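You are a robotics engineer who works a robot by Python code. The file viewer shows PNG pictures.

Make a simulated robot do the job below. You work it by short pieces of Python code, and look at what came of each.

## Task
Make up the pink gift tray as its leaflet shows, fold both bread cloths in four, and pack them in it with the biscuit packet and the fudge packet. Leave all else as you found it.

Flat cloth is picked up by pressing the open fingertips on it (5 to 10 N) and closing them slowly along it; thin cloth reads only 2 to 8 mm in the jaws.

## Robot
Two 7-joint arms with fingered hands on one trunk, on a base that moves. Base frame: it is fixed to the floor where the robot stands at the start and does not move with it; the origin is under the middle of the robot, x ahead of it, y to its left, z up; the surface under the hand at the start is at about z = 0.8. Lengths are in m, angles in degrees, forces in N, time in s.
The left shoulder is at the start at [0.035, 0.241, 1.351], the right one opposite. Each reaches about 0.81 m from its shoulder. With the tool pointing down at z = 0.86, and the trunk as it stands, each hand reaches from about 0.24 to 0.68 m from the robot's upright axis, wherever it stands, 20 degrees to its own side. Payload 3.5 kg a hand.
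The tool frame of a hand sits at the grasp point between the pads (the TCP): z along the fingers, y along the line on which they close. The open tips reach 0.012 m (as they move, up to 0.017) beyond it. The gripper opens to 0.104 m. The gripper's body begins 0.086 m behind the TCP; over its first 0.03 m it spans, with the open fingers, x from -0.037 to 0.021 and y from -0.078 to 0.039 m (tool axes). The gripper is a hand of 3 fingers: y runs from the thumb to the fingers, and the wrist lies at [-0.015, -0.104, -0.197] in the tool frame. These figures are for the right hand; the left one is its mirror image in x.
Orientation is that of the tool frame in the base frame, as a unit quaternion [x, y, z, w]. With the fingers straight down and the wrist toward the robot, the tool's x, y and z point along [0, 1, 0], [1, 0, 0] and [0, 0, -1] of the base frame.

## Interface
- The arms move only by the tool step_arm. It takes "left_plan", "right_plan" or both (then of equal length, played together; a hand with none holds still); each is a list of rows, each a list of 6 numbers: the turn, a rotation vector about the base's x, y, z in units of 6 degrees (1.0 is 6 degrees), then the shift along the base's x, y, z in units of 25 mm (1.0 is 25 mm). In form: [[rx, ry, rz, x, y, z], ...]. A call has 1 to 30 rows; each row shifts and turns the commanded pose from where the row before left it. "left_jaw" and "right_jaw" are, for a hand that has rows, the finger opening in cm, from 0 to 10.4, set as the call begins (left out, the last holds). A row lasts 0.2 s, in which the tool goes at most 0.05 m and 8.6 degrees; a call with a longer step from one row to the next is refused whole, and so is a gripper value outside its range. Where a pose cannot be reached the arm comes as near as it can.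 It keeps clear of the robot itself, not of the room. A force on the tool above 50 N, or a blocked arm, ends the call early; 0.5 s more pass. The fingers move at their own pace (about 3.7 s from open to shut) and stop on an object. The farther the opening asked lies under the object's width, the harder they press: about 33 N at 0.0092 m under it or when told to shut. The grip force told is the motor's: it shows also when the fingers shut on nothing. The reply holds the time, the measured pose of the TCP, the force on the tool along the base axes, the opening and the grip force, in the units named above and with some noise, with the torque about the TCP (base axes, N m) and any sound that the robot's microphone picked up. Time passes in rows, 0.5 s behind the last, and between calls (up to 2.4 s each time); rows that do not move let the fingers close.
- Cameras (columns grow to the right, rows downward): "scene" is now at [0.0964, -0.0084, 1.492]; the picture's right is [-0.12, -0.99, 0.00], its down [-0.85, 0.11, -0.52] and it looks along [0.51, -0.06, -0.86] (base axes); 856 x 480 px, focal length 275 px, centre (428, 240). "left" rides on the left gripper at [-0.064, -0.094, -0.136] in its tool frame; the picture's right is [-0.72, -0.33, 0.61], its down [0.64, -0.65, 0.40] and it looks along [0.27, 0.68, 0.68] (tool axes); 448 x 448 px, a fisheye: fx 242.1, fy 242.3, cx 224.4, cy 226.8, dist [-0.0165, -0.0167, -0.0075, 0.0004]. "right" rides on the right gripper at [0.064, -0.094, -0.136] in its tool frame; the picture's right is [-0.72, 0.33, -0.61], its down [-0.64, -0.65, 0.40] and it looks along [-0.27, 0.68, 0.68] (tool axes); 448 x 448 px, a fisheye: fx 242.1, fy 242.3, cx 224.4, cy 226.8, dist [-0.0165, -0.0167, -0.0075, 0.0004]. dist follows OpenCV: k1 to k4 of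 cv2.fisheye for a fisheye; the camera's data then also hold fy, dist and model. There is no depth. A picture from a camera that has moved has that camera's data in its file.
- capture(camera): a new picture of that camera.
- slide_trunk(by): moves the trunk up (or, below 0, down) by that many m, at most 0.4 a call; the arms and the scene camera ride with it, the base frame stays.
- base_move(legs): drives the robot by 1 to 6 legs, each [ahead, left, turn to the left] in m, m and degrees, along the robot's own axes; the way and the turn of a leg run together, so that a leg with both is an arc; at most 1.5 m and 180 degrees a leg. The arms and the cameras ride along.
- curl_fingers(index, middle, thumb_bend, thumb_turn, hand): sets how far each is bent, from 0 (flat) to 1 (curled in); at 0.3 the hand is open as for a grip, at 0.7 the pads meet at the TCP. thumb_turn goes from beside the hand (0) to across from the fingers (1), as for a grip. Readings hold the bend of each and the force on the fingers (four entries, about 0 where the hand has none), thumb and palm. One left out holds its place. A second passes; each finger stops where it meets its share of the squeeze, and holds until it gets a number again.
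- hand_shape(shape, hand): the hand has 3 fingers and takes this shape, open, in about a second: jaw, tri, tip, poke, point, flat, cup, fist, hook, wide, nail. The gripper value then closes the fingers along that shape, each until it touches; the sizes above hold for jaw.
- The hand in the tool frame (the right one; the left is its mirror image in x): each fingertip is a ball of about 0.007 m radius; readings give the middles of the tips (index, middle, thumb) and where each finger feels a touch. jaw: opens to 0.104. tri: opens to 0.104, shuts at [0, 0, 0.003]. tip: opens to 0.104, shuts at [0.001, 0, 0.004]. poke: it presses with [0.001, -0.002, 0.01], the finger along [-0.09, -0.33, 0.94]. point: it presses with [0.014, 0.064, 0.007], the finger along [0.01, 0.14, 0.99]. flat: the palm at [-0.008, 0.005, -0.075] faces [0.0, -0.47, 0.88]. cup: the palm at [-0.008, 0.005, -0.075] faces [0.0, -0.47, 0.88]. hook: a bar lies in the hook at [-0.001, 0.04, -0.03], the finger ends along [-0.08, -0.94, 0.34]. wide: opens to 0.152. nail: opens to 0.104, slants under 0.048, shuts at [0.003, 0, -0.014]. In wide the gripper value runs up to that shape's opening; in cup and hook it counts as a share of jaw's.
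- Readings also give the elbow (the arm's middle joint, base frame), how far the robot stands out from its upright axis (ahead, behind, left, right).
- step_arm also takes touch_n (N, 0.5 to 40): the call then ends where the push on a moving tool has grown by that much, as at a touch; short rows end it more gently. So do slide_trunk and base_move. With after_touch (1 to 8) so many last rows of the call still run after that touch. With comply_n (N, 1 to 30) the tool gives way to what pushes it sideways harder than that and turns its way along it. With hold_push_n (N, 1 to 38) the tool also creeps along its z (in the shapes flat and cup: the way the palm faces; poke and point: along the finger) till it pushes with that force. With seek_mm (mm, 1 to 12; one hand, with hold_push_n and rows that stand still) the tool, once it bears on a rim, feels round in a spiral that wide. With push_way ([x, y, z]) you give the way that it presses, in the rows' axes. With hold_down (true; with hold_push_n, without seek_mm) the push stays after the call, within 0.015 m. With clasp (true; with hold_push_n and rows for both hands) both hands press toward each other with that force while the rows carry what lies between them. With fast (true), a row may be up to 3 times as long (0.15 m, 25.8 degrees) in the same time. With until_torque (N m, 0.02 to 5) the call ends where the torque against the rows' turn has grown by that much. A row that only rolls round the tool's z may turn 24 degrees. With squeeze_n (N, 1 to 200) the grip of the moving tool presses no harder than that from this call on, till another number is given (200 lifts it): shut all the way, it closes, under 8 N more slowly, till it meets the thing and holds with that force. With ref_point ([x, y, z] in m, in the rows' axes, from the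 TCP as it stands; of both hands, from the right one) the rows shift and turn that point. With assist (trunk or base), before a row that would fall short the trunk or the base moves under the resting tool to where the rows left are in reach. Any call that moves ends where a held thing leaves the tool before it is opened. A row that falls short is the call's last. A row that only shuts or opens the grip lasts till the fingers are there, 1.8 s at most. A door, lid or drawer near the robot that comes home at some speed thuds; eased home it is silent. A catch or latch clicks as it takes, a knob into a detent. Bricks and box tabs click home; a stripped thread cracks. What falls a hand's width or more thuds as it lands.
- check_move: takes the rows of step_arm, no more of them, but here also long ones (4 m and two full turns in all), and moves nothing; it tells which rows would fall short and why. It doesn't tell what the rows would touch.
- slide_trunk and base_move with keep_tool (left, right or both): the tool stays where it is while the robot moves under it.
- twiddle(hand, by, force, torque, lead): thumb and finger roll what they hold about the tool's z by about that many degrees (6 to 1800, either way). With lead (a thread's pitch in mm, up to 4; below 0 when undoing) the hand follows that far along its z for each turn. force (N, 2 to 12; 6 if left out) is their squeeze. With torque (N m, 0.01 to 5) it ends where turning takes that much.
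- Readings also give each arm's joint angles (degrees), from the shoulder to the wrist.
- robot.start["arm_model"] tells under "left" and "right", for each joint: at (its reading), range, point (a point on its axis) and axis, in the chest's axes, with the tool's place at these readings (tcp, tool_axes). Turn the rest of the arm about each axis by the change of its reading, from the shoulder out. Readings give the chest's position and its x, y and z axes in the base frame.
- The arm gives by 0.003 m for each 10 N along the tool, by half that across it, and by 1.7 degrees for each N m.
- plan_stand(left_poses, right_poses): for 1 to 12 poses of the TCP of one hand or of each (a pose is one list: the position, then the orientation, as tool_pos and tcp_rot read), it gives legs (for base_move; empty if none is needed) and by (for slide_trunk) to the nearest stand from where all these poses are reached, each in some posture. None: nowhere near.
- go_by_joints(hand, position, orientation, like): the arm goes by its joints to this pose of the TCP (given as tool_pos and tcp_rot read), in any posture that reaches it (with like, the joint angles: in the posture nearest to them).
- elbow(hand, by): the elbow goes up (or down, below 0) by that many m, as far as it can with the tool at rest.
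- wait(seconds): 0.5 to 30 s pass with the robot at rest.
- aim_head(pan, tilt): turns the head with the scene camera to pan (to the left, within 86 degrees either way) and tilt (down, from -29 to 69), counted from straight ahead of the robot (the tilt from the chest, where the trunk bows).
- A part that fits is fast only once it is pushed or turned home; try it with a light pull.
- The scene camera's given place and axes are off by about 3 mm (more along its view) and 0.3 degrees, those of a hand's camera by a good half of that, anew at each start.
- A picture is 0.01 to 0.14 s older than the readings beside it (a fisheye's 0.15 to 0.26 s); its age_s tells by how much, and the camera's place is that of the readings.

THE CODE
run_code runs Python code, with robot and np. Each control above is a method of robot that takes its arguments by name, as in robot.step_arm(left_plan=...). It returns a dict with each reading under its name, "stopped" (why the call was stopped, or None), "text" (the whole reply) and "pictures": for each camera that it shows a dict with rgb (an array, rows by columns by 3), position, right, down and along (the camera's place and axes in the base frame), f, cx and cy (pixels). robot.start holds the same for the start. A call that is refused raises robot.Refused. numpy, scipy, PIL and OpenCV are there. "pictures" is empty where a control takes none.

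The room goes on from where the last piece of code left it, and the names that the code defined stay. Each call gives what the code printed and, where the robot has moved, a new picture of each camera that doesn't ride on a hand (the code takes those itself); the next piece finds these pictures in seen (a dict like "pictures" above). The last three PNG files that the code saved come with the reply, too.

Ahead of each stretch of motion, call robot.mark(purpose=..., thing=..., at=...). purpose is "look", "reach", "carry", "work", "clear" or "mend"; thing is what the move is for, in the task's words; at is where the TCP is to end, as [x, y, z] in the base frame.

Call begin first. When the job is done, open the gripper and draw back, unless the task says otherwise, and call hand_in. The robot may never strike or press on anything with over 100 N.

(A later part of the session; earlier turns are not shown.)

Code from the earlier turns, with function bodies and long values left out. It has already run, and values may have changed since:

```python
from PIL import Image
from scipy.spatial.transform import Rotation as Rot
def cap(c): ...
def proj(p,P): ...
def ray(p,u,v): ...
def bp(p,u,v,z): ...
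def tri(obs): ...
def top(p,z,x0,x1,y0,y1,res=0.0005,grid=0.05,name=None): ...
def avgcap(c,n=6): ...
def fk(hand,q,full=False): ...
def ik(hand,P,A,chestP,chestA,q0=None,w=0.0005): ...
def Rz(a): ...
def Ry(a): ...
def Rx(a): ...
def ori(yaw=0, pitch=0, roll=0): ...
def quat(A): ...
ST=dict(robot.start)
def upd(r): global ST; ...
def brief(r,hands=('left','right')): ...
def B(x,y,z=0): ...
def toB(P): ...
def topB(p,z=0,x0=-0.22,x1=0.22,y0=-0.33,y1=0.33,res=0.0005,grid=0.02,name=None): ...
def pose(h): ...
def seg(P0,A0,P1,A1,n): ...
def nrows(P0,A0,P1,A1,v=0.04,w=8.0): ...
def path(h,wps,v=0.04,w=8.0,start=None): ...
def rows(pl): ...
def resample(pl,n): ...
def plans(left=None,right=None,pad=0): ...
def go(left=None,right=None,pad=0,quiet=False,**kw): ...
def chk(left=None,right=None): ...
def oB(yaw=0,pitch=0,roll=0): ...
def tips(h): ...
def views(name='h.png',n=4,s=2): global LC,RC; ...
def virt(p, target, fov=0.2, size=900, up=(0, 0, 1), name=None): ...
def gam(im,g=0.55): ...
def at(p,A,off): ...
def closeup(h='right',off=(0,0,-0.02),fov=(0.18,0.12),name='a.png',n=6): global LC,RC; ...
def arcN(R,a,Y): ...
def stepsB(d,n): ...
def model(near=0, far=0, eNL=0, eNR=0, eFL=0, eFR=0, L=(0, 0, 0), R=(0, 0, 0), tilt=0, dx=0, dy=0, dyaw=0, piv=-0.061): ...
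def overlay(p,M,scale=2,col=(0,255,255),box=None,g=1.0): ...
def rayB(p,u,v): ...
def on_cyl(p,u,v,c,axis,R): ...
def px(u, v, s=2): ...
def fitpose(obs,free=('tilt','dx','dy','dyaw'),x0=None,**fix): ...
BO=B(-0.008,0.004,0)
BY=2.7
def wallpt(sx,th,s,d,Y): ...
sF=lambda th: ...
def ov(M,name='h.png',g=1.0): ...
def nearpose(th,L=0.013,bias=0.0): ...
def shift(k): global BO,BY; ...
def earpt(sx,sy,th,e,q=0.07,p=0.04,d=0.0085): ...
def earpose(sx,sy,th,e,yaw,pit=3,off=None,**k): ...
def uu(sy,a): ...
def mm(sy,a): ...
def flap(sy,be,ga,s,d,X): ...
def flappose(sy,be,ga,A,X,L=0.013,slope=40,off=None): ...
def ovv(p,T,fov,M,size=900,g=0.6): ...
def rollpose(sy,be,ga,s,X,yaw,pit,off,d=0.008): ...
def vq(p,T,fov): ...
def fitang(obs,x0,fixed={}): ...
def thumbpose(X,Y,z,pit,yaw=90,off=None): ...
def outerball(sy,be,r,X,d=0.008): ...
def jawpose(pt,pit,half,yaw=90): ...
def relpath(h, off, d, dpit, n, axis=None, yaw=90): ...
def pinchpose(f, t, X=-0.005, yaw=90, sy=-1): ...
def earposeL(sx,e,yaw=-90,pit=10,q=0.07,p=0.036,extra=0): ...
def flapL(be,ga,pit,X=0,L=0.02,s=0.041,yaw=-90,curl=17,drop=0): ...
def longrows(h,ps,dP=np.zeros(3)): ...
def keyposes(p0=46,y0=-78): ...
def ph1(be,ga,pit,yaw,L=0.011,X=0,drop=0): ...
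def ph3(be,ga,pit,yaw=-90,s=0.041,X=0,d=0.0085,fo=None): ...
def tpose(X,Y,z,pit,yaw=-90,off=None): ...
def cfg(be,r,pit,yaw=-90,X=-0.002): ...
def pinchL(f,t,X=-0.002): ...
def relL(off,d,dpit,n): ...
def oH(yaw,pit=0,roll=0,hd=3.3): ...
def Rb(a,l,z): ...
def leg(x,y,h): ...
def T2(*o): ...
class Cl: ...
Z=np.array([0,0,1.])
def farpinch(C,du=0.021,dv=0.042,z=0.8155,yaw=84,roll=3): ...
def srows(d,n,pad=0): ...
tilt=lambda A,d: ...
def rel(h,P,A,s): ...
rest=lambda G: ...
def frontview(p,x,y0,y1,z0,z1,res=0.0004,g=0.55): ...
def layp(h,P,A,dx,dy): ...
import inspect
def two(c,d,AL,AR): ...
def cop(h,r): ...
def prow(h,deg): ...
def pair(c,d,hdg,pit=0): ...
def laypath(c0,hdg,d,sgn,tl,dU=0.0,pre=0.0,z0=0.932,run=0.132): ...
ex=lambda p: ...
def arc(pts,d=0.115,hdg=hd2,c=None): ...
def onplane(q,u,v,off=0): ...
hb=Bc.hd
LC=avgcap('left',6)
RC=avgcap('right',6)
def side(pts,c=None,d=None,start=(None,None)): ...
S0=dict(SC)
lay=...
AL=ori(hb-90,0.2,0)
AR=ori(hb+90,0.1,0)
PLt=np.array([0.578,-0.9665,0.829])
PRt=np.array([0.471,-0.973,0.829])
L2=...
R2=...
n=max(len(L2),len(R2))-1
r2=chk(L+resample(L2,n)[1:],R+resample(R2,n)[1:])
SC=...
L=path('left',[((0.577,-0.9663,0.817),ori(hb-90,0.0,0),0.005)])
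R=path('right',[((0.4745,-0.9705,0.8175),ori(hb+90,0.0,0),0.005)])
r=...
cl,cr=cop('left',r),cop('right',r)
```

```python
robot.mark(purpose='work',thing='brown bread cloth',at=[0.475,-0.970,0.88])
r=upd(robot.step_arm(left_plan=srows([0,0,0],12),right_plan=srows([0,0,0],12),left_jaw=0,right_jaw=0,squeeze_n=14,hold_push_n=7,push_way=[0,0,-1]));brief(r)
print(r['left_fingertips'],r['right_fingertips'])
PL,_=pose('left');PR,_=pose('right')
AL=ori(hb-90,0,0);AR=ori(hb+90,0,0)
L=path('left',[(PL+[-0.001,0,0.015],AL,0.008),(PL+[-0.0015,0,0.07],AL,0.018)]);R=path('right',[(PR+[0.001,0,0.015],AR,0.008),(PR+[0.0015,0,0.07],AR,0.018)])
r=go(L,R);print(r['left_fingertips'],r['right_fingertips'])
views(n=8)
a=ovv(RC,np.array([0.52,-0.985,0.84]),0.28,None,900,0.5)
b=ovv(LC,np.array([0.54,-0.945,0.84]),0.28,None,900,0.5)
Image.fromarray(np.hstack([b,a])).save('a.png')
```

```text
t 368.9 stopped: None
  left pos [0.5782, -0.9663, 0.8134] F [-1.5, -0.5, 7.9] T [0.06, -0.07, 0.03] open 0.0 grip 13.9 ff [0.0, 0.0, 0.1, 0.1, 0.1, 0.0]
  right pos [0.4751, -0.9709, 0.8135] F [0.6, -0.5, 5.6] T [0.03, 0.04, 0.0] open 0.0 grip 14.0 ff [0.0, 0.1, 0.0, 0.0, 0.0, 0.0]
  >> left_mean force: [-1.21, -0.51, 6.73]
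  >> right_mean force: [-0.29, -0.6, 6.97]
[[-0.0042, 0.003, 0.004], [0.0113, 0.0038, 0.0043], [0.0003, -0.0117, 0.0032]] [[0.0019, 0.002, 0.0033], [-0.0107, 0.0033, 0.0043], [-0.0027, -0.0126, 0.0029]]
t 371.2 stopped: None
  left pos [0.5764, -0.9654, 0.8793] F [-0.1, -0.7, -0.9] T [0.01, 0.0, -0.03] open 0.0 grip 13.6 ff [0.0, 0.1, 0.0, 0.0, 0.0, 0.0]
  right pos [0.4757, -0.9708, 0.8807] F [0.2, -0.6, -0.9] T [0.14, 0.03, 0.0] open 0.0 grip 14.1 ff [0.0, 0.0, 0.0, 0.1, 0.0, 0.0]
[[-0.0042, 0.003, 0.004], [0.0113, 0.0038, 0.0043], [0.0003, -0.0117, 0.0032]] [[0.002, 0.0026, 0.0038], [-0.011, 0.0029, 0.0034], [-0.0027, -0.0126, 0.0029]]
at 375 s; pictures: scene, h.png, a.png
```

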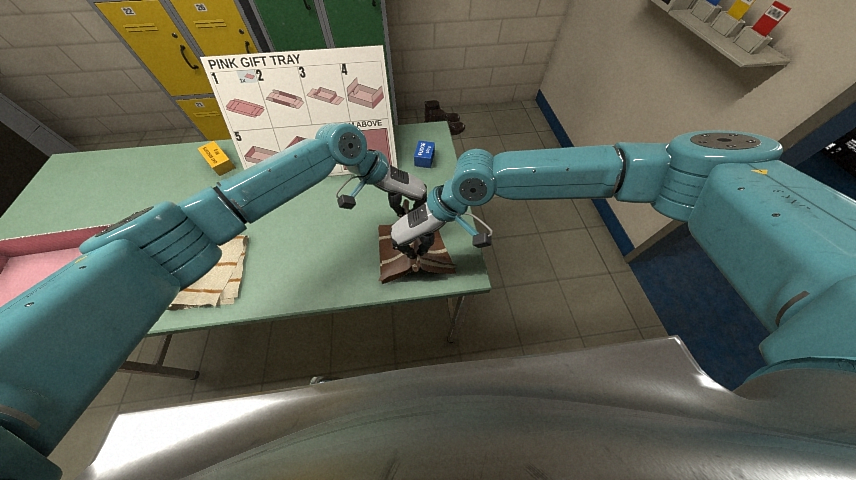

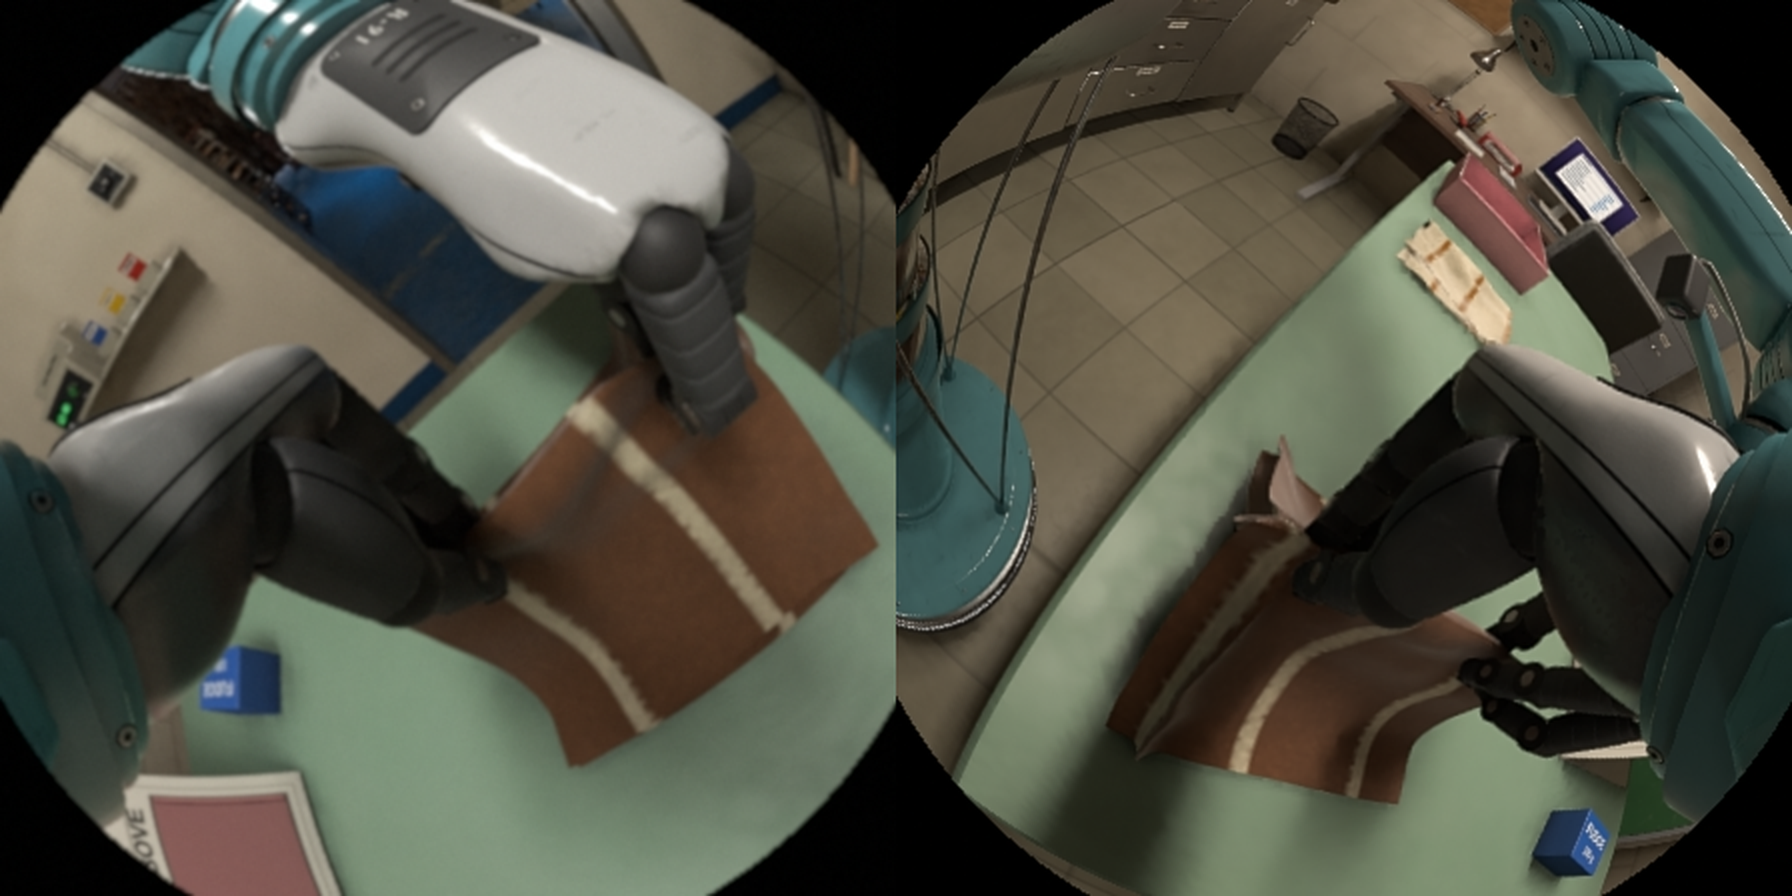

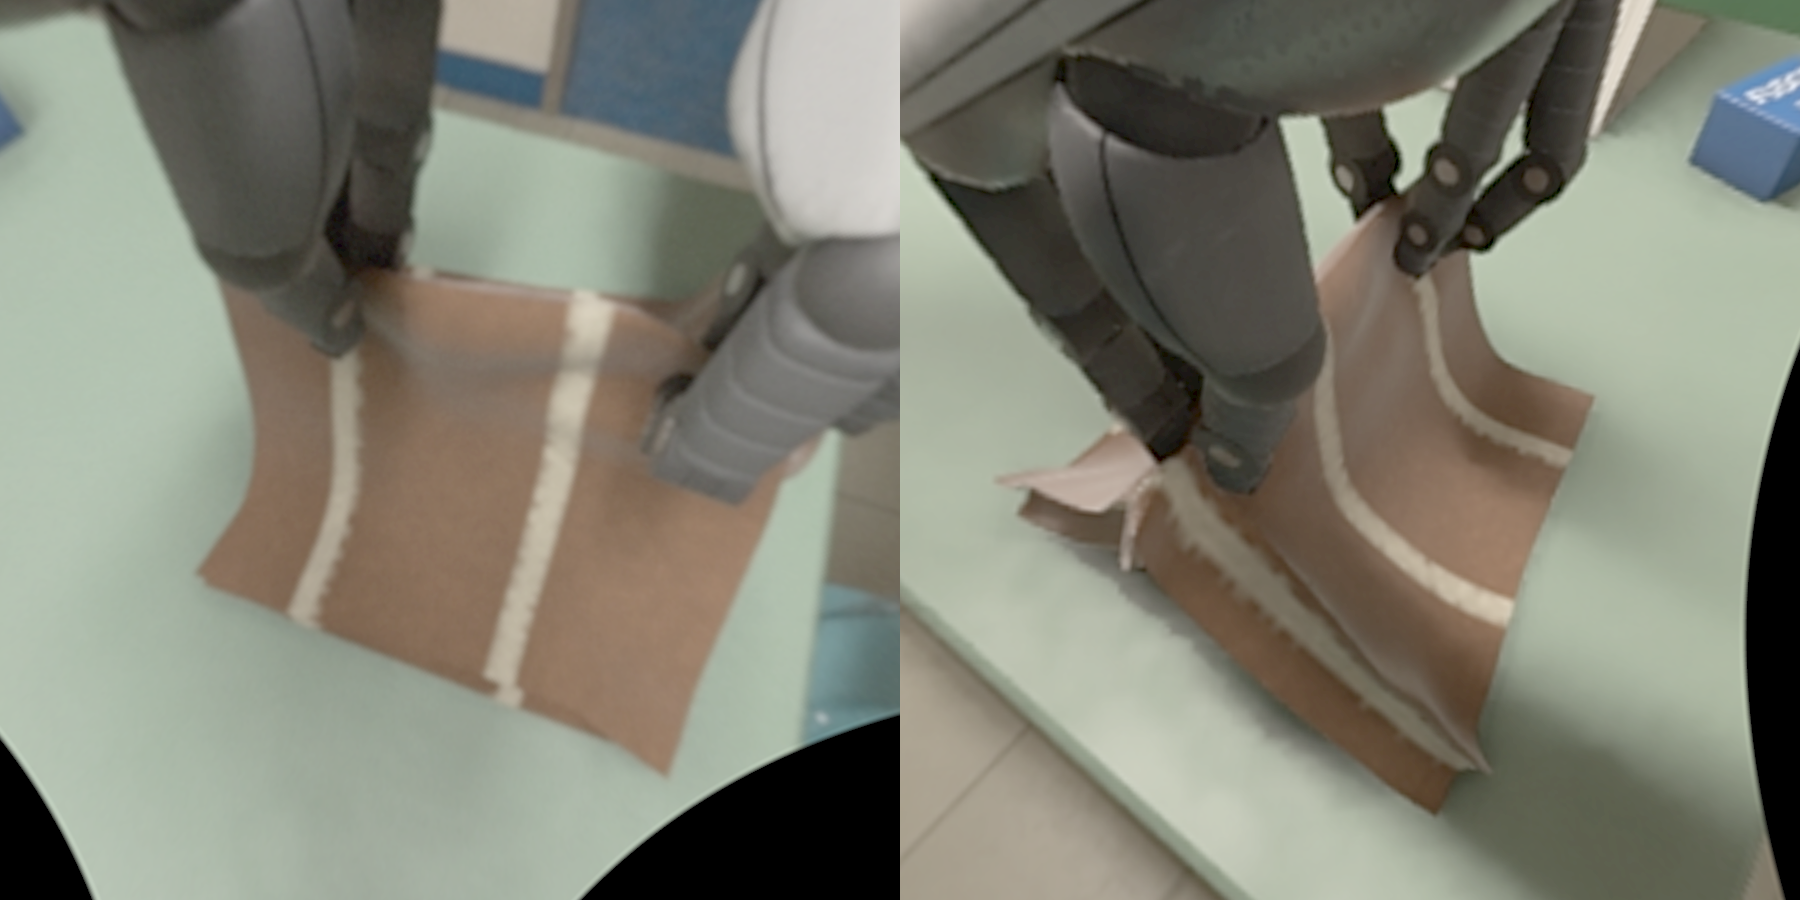

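```python
PL,_=pose('left');PR,_=pose('right')
cM=(PL+PR)/2;dM=np.linalg.norm((PL-PR)[:2]);print(cM,dM)
l,rr=pair([cM[0],cM[1],0.95],0.101,hb);l2,rr2=pair([cM[0]-0.01,cM[1]+0.015,1.01],0.101,hb)
L=path('left',[(*l,0.02),(*l2,0.022)]);R=path('right',[(*rr,0.02),(*rr2,0.022)])
robot.mark(purpose='work',thing='brown bread cloth',at=rr2[0].tolist())
r=go(L,R);print(r['left_fingertips'],r['right_fingertips'])
RC=avgcap('right',12);LC=avgcap('left',10);SC=avgcap('scene',16)
T=(pose('left')[0]+pose('right')[0])/2-Z*0.07
a=ovv(RC,T+[-0.01,0,0],0.24,None,900,0.45)
b=ovv(LC,T,0.26,None,900,0.5)
Image.fromarray(np.hstack([b,a])).save('a.png')
Image.fromarray(ovv(SC,T+[-0.06,0,0],0.18,None,900,0.5)).save('b.png')
```

```text
[ 0.52605 -0.9681   0.88   ] 0.10084468255689044
t 376.8 stopped: None
  left pos [0.5663, -0.9498, 1.0105] F [-0.4, -0.5, -0.3] T [0.04, -0.06, 0.01] open 0.0 grip 13.8 ff [0.0, 0.1, 0.1, 0.0, 0.0, 0.0]
  right pos [0.4654, -0.9567, 1.0092] F [0.4, -0.3, -0.6] T [0.08, 0.05, 0.01] open 0.0 grip 14.1 ff [0.0, 0.0, 0.0, 0.0, 0.0, 0.0]
[[-0.0042, 0.003, 0.004], [0.0113, 0.0038, 0.0043], [0.0003, -0.0117, 0.0032]] [[0.002, 0.0026, 0.0038], [-0.011, 0.0029, 0.0034], [-0.0027, -0.0126, 0.0029]]
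at 385 s; pictures: scene, a.png, b.png
```

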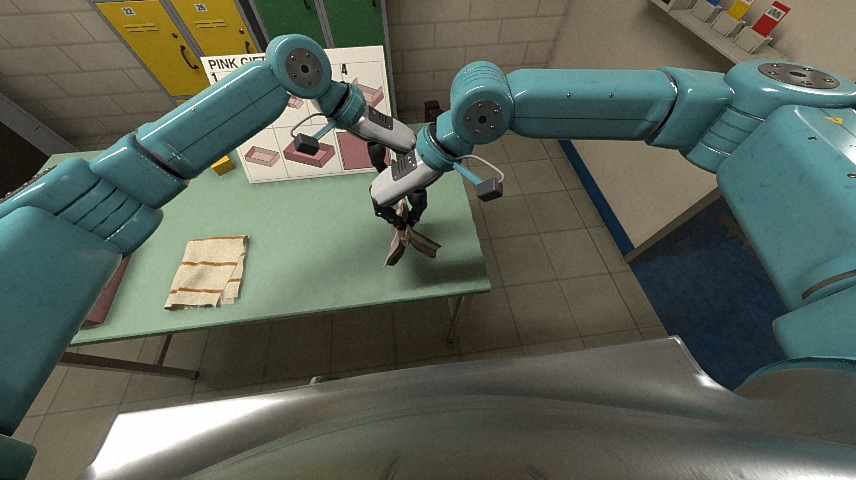

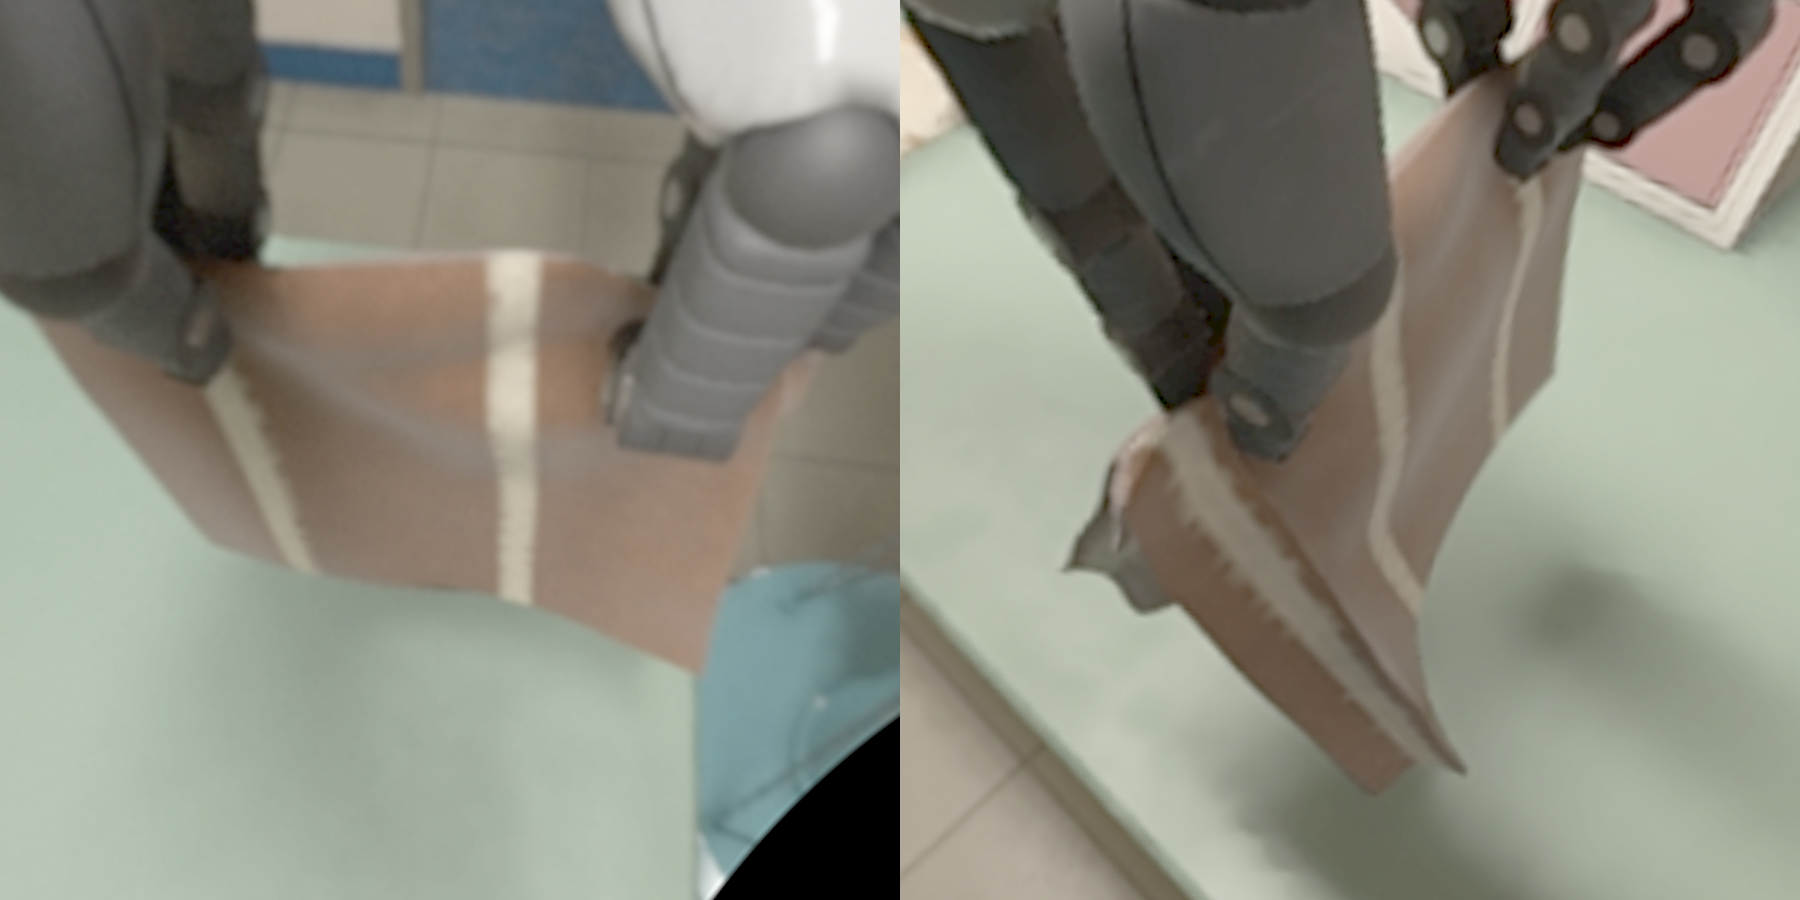

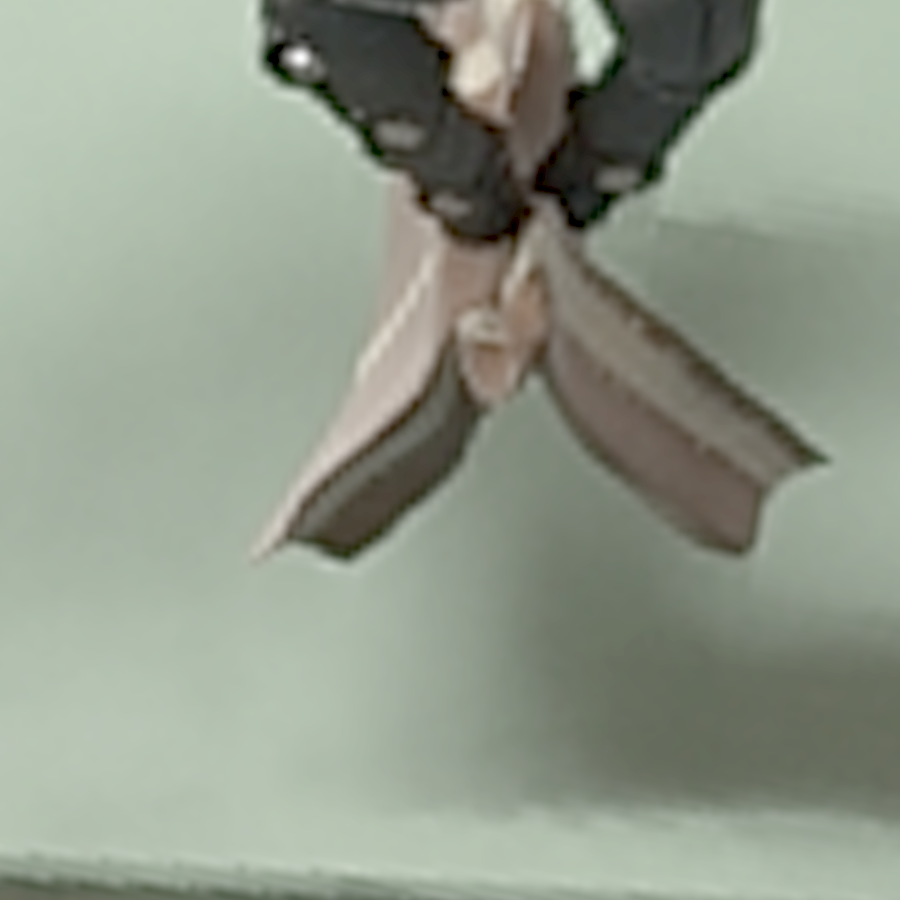

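```python
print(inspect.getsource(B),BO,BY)
def tp(Xp,Yp,z): return np.array([BO[0],BO[1],0])+Rz(BY)@np.array([Xp,Yp,z])
q=lambda A: Rot.from_matrix(A).as_quat().tolist()
def poses(lst):
    return [np.r_[a[0],q(a[1])].tolist() for a,b in lst],[np.r_[b[0],q(b[1])].tolist() for a,b in lst]
lay=[pair(tp(0,Y,z),0.101,BY,p) for Y,z,p in [(-0.20,0.94,0),(-0.10,0.92,5),(-0.03,0.85,10),(0.01,0.826,10),(0.04,0.83,3)]]
pick=[pair([0.503,-0.44,0.813],0.11,2.0,0)]
for name,lst in (('lay',lay),('lay+pick',lay+pick)):
    l,rr=poses(lst);r=robot.plan_stand(left_poses=l,right_poses=rr);print(name,r['text'])
```

```text
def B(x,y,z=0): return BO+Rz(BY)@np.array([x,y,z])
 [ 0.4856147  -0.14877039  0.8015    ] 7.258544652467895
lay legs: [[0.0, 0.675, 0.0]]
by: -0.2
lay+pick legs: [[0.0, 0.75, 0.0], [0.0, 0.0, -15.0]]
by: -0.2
at 388 s; pictures: scene
```

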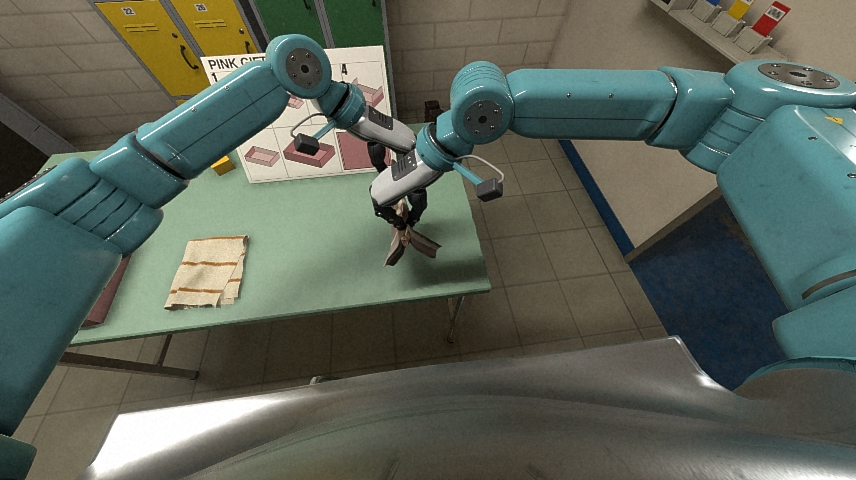

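```python
def emul(stand,dz,lst):
    bx,by,bh=ST['robot x, y, heading'];Rm=Rz(bh-stand[2]);o=np.array([stand[0],stand[1],0]);c=np.array([bx,by,0])
    m=lambda P,A:(c+Rm@(P-o)-Z*dz,Rm@A)
    l=[m(*a) if a is not None else None for a,b in lst];r_=[m(*b) if b is not None else None for a,b in lst]
    kw={}
    if l[0] is not None: kw['left_plan']=longrows('left',l)
    if r_[0] is not None: kw['right_plan']=longrows('right',r_)
    t=robot.check_move(**kw)['text'];return [x[:150] for x in t.split('\n') if 'fingertips' not in x]
for stand in [(0.06,-0.36,7.3),(0.08,-0.36,3.5),(0.10,-0.35,3.5),(0.10,-0.33,0)]:
    for dz in (0,-0.07):
        print(stand,dz,emul(stand,dz,lay+[pair([0.503,-0.44,0.90],0.11,2.0,0)]+pick))
```

```text
(0.06, -0.36, 7.3) 0 ['every row is in reach']
(0.06, -0.36, 7.3) -0.07 ['every row is in reach']
(0.08, -0.36, 3.5) 0 ['every row is in reach']
(0.08, -0.36, 3.5) -0.07 ['every row is in reach']
(0.1, -0.35, 3.5) 0 ['every row is in reach']
(0.1, -0.35, 3.5) -0.07 ['every row is in reach']
(0.1, -0.33, 0) 0 ['every row is in reach']
(0.1, -0.33, 0) -0.07 ['every row is in reach']
at 392 s; pictures: scene
```

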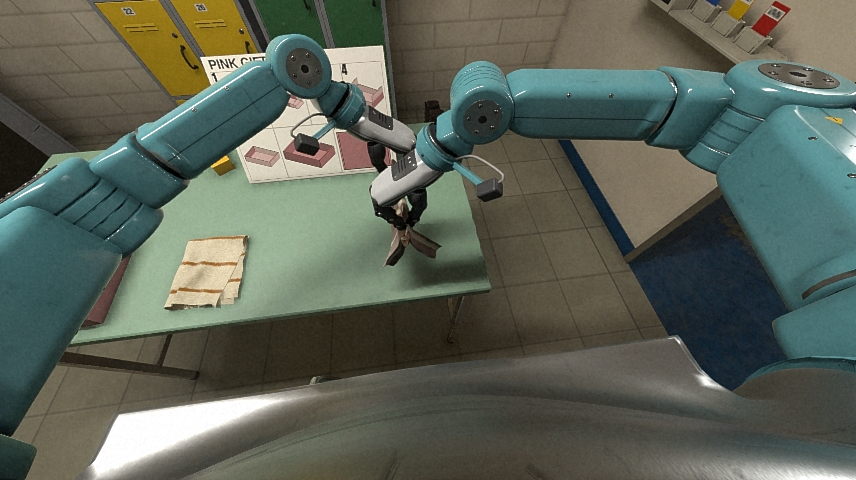

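```python
robot.mark(purpose='carry',thing='brown bread cloth',at=[0.455,-0.345,1.01])
r=upd(robot.base_move(legs=[leg(0.07,-0.365,5.0)]));print(r['stopped'],r['robot x, y, heading'],r['left_tool_pos'],r['right_tool_pos'],r['left_fingertips'],r['right_fingertips'])
views(n=8);SC=avgcap('scene',8)
a=top(LC,0.865,0.33,0.65,-0.34,0.04,res=0.0004,grid=0.05);b=top(RC,0.865,0.33,0.65,-0.34,0.04,res=0.0004,grid=0.05)
Image.fromarray(gam(b,0.7)).save('b.png')
```

```text
None [0.0691, -0.3576, 4.7] [0.5469, -0.3173, 1.0105] [0.4461, -0.3255, 1.0091] [[-0.0042, 0.003, 0.004], [0.0113, 0.0038, 0.0043], [0.0003, -0.0117, 0.0032]] [[0.002, 0.0026, 0.0038], [-0.011, 0.0029, 0.0034], [-0.0027, -0.0126, 0.0029]]
at 401 s; pictures: scene, h.png, b.png
```

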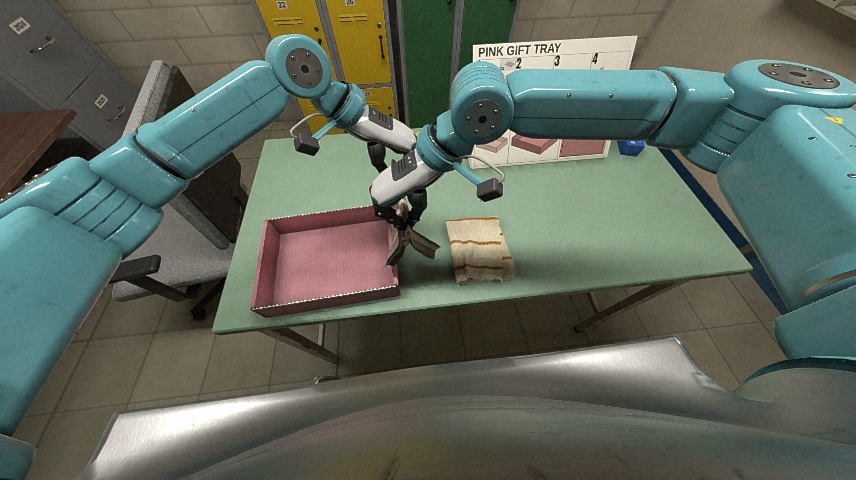

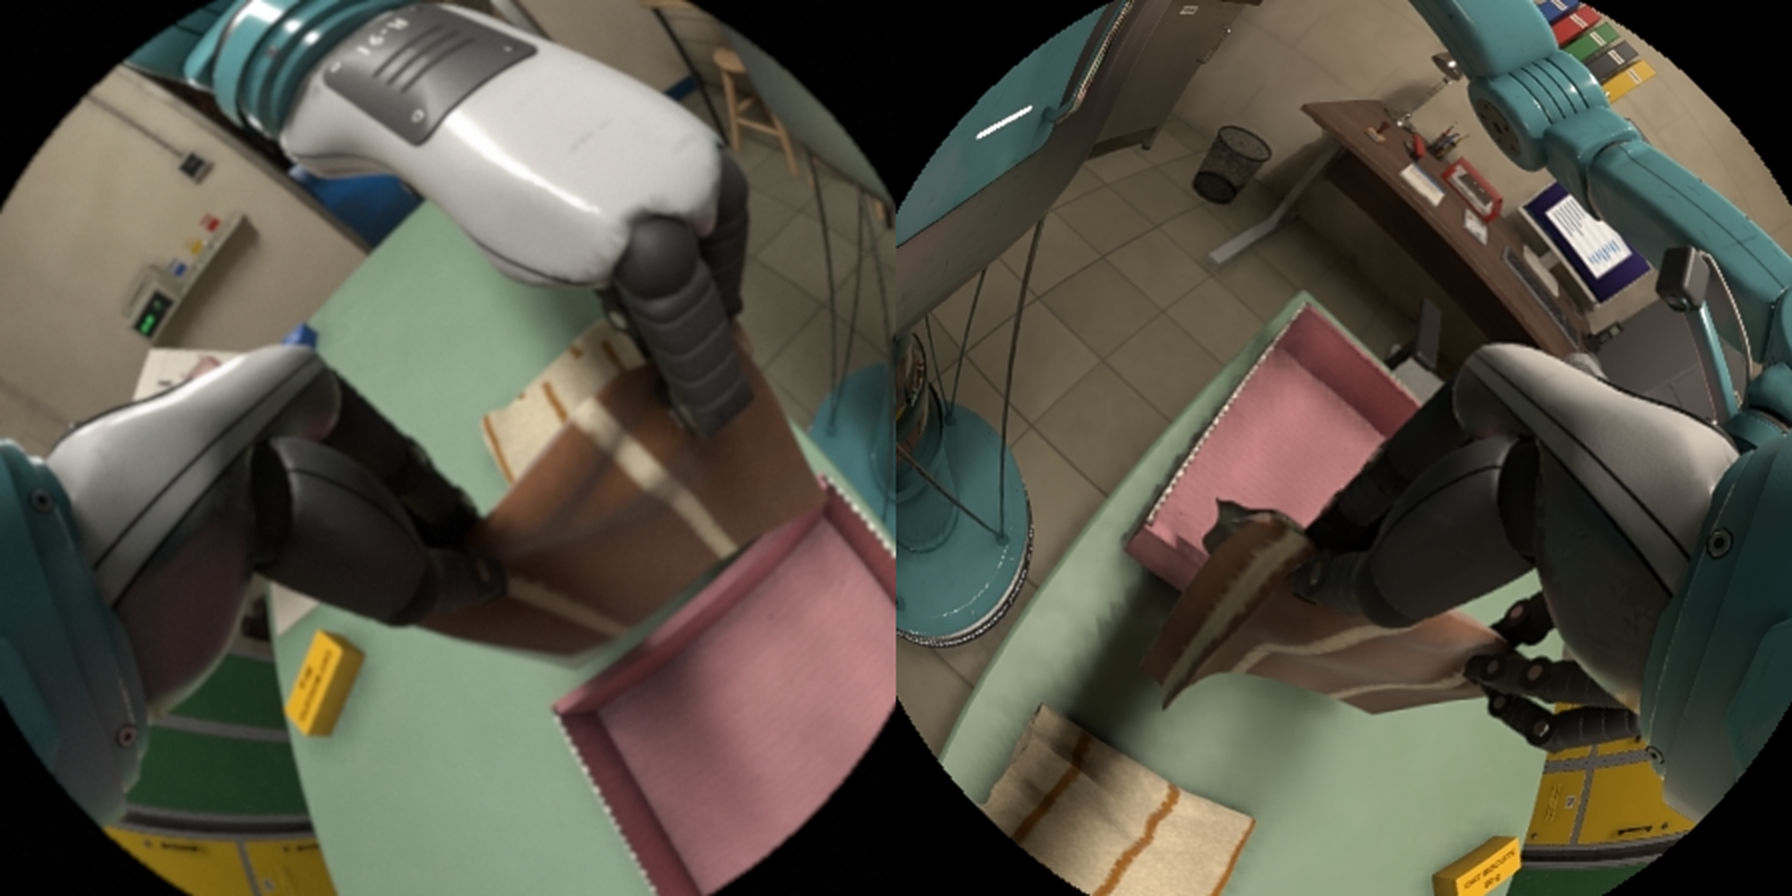

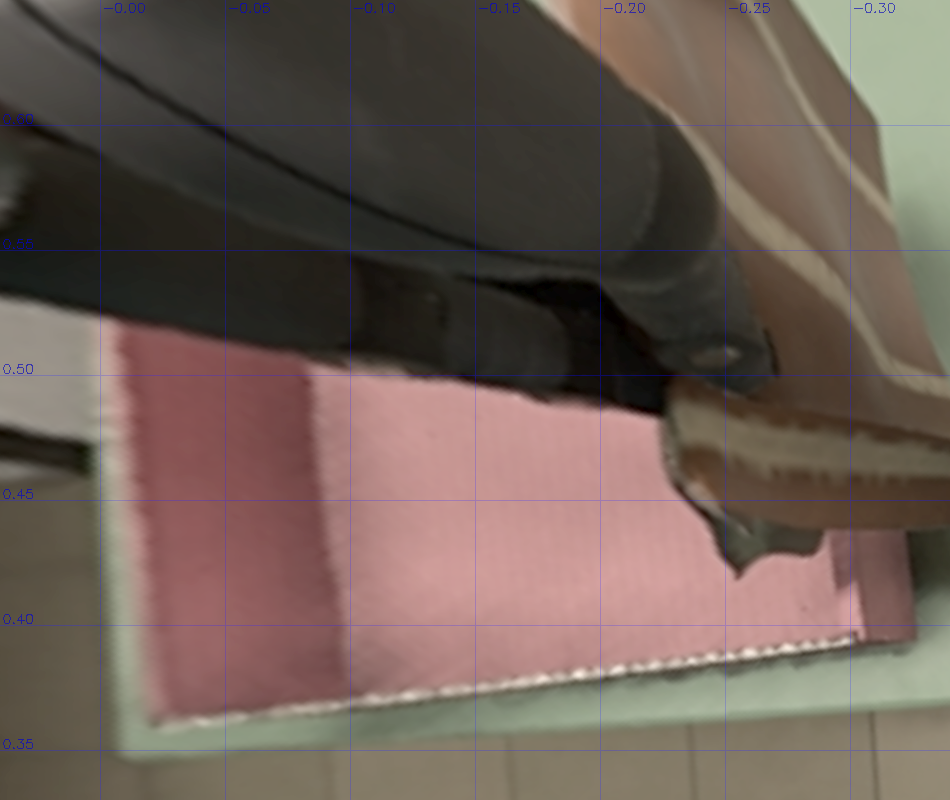

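```python
S0=dict(SC);S0['position']=SC['position']-np.array([0.006,0,0])
tb=lambda P:(Rz(BY).T@(P-np.array([BO[0],BO[1],0]))).round(3)
print('rim corners',tb(bp(*px(555,708),0.865)),tb(bp(*px(822,478),0.865)),tb(bp(*px(1146,522),0.865)),tb(bp(*px(1308,302),0.865)))
print('lead tip',tb(T2((S0,385,265),px(1217,499))),'trail tip',tb(T2((S0,441,247),px(1165,708))),'far corner',tb(T2(px(572,660),px(1372,713))))
print('lead lower',tb(T2((S0,394,265),px(1208,545))),'trail lower',tb(T2((S0,434,258),px(1143,667))))
print('hands',tb(pose('left')[0]),tb(pose('right')[0]))
```

```text
rim corners [ 0.103 -0.142  0.865] [-0.108 -0.141  0.865] [-0.111 -0.141  0.865] [-0.108  0.144  0.865]
lead tip [-0.09  -0.131  0.922] trail tip [-0.065 -0.242  0.917] far corner [ 0.087 -0.169  0.861]
lead lower [-0.078 -0.145  0.897] trail lower [-0.078 -0.226  0.9  ]
hands [ 0.04  -0.175  1.01 ] [-0.062 -0.17   1.009]
at 401 s; pictures: none, as the robot has not moved
```

```python
def trayarc(pts,X,d):
    w=[(pair(tp(X,Y,z),d,BY,p),vv) for Y,z,p,vv in pts]
    return path('left',[(*a,vv) for (a,b),vv in w]),path('right',[(*b,vv) for (a,b),vv in w])
XB=-0.004
L,R=trayarc([(-0.203,0.975,0,0.018),(-0.20,0.937,0,0.014),(-0.14,0.926,3,0.016),(-0.10,0.908,6,0.016),(-0.062,0.882,10,0.014)],XB,0.101)
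print(len(L));r=chk(L,R)
if 'every row' in r['text']:
    robot.mark(purpose='carry',thing='brown bread cloth',at=(tp(XB-0.05,0.0,0.827)).tolist())
    r=go(L,R)
    views(n=8);SC=avgcap('scene',10)
    Image.fromarray(ovv(SC,tp(0,-0.09,0.85),0.32,None,900,0.6)).save('b.png')
```

```text
18
every row is in reach
left fingertips at the last pose, as now bent (base frame): [[0.536, -0.209, 0.878], [0.551, -0.209, 0.878], [0.538, -0.194, 0.876]]
right fingertips at the last pose, as now bent (base frame): [[0.438, -0.216, 0.877], [0.451, -0.214, 0.878], [0.444, -0.231, 0.881]]
t 407.9 stopped: None
  left pos [0.54, -0.2055, 0.882] F [-0.3, -1.2, -0.4] T [0.1, -0.02, 0.03] open 0.0 grip 14.5 ff [0.0, 0.1, 0.1, 0.0, 0.0, 0.1]
  right pos [0.4401, -0.2181, 0.8817] F [0.5, -0.1, -0.1] T [0.01, 0.09, 0.02] open 0.0 grip 13.9 ff [0.0, 0.1, 0.1, 0.0, 0.0, 0.0]
at 414 s; pictures: scene, h.png, b.png
```

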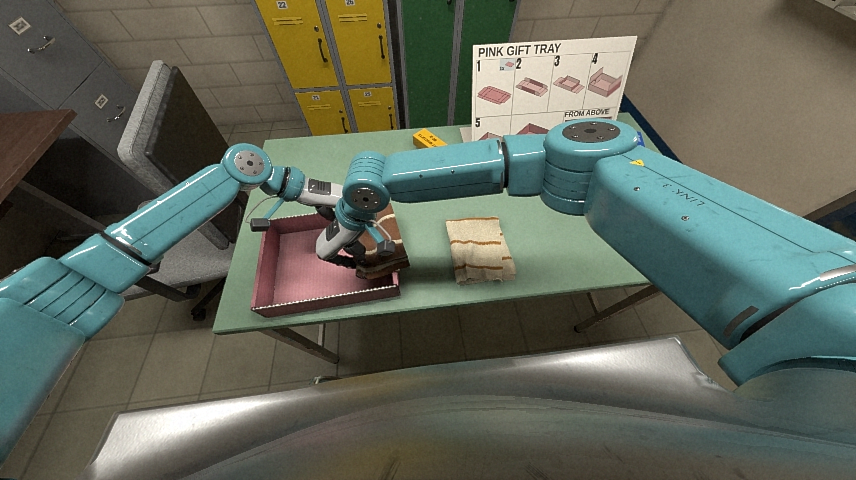

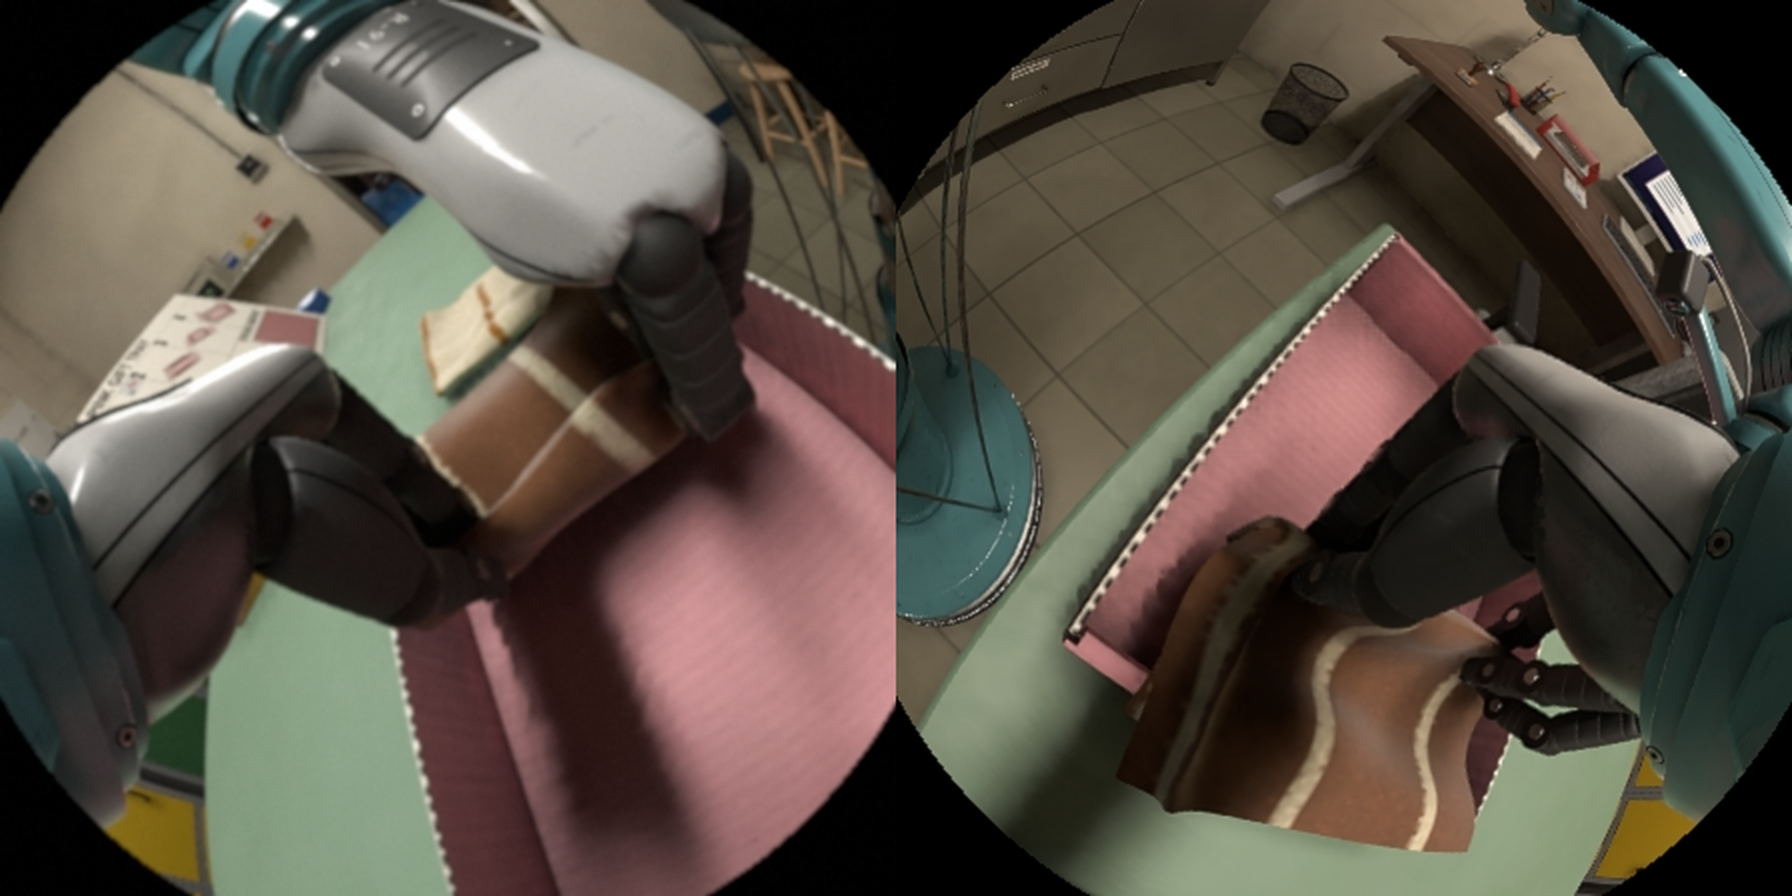

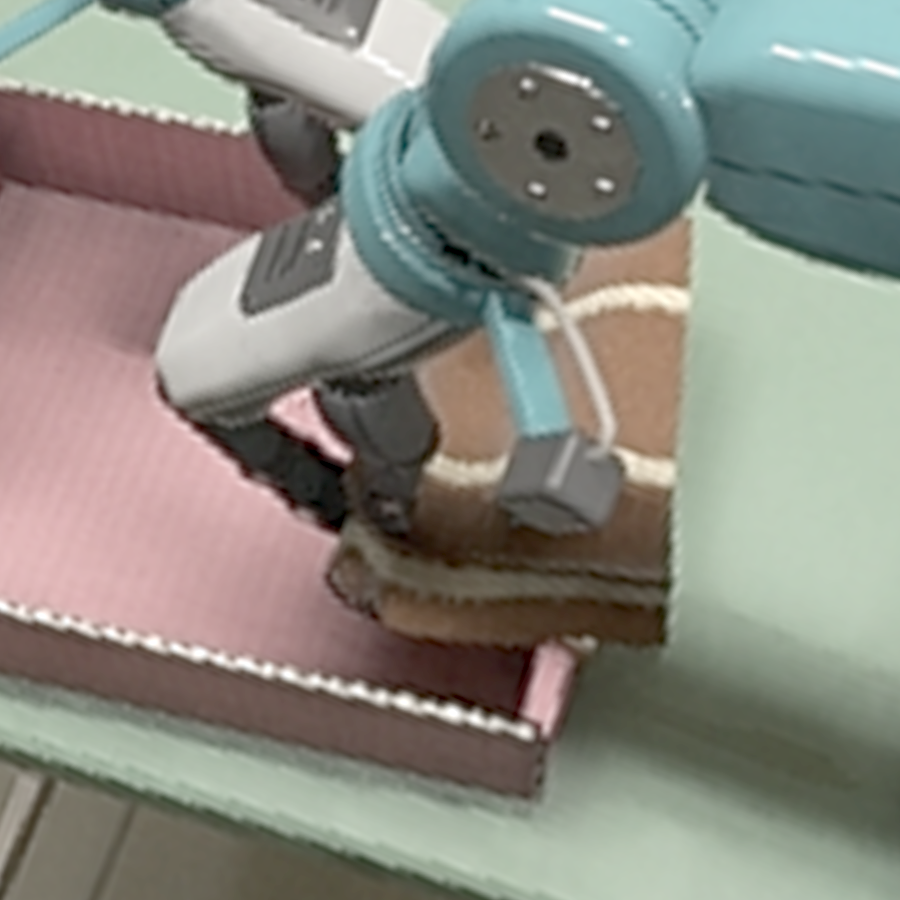

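```python
L,R=trayarc([(-0.032,0.858,11,0.012),(-0.008,0.836,12,0.01),(0.003,0.825,12,0.007)],XB,0.101)
r=chk(L,R)
if 'every row' in r['text']:
    r=go(L,R)
    views(n=8);SC=avgcap('scene',10)
    Image.fromarray(ovv(RC,tp(0,-0.07,0.81),0.30,None,1000,0.5)).save('b.png')
```

```text
every row is in reach
left fingertips at the last pose, as now bent (base frame): [[0.527, -0.144, 0.821], [0.542, -0.143, 0.821], [0.529, -0.129, 0.818]]
right fingertips at the last pose, as now bent (base frame): [[0.429, -0.152, 0.821], [0.442, -0.15, 0.822], [0.435, -0.165, 0.825]]
t 420.0 stopped: None
  left pos [0.5311, -0.1394, 0.8246] F [0.0, -1.1, 0.7] T [0.14, 0.02, 0.0] open 0.0 grip 13.8 ff [0.1, 0.0, 0.0, 0.1, 0.1, 0.0]
  right pos [0.4304, -0.1521, 0.8253] F [0.8, -0.3, 0.8] T [0.02, 0.12, 0.01] open 0.0 grip 13.7 ff [0.2, 0.1, 0.0, 0.0, 0.1, 0.0]
at 420 s; pictures: scene, h.png, b.png
```

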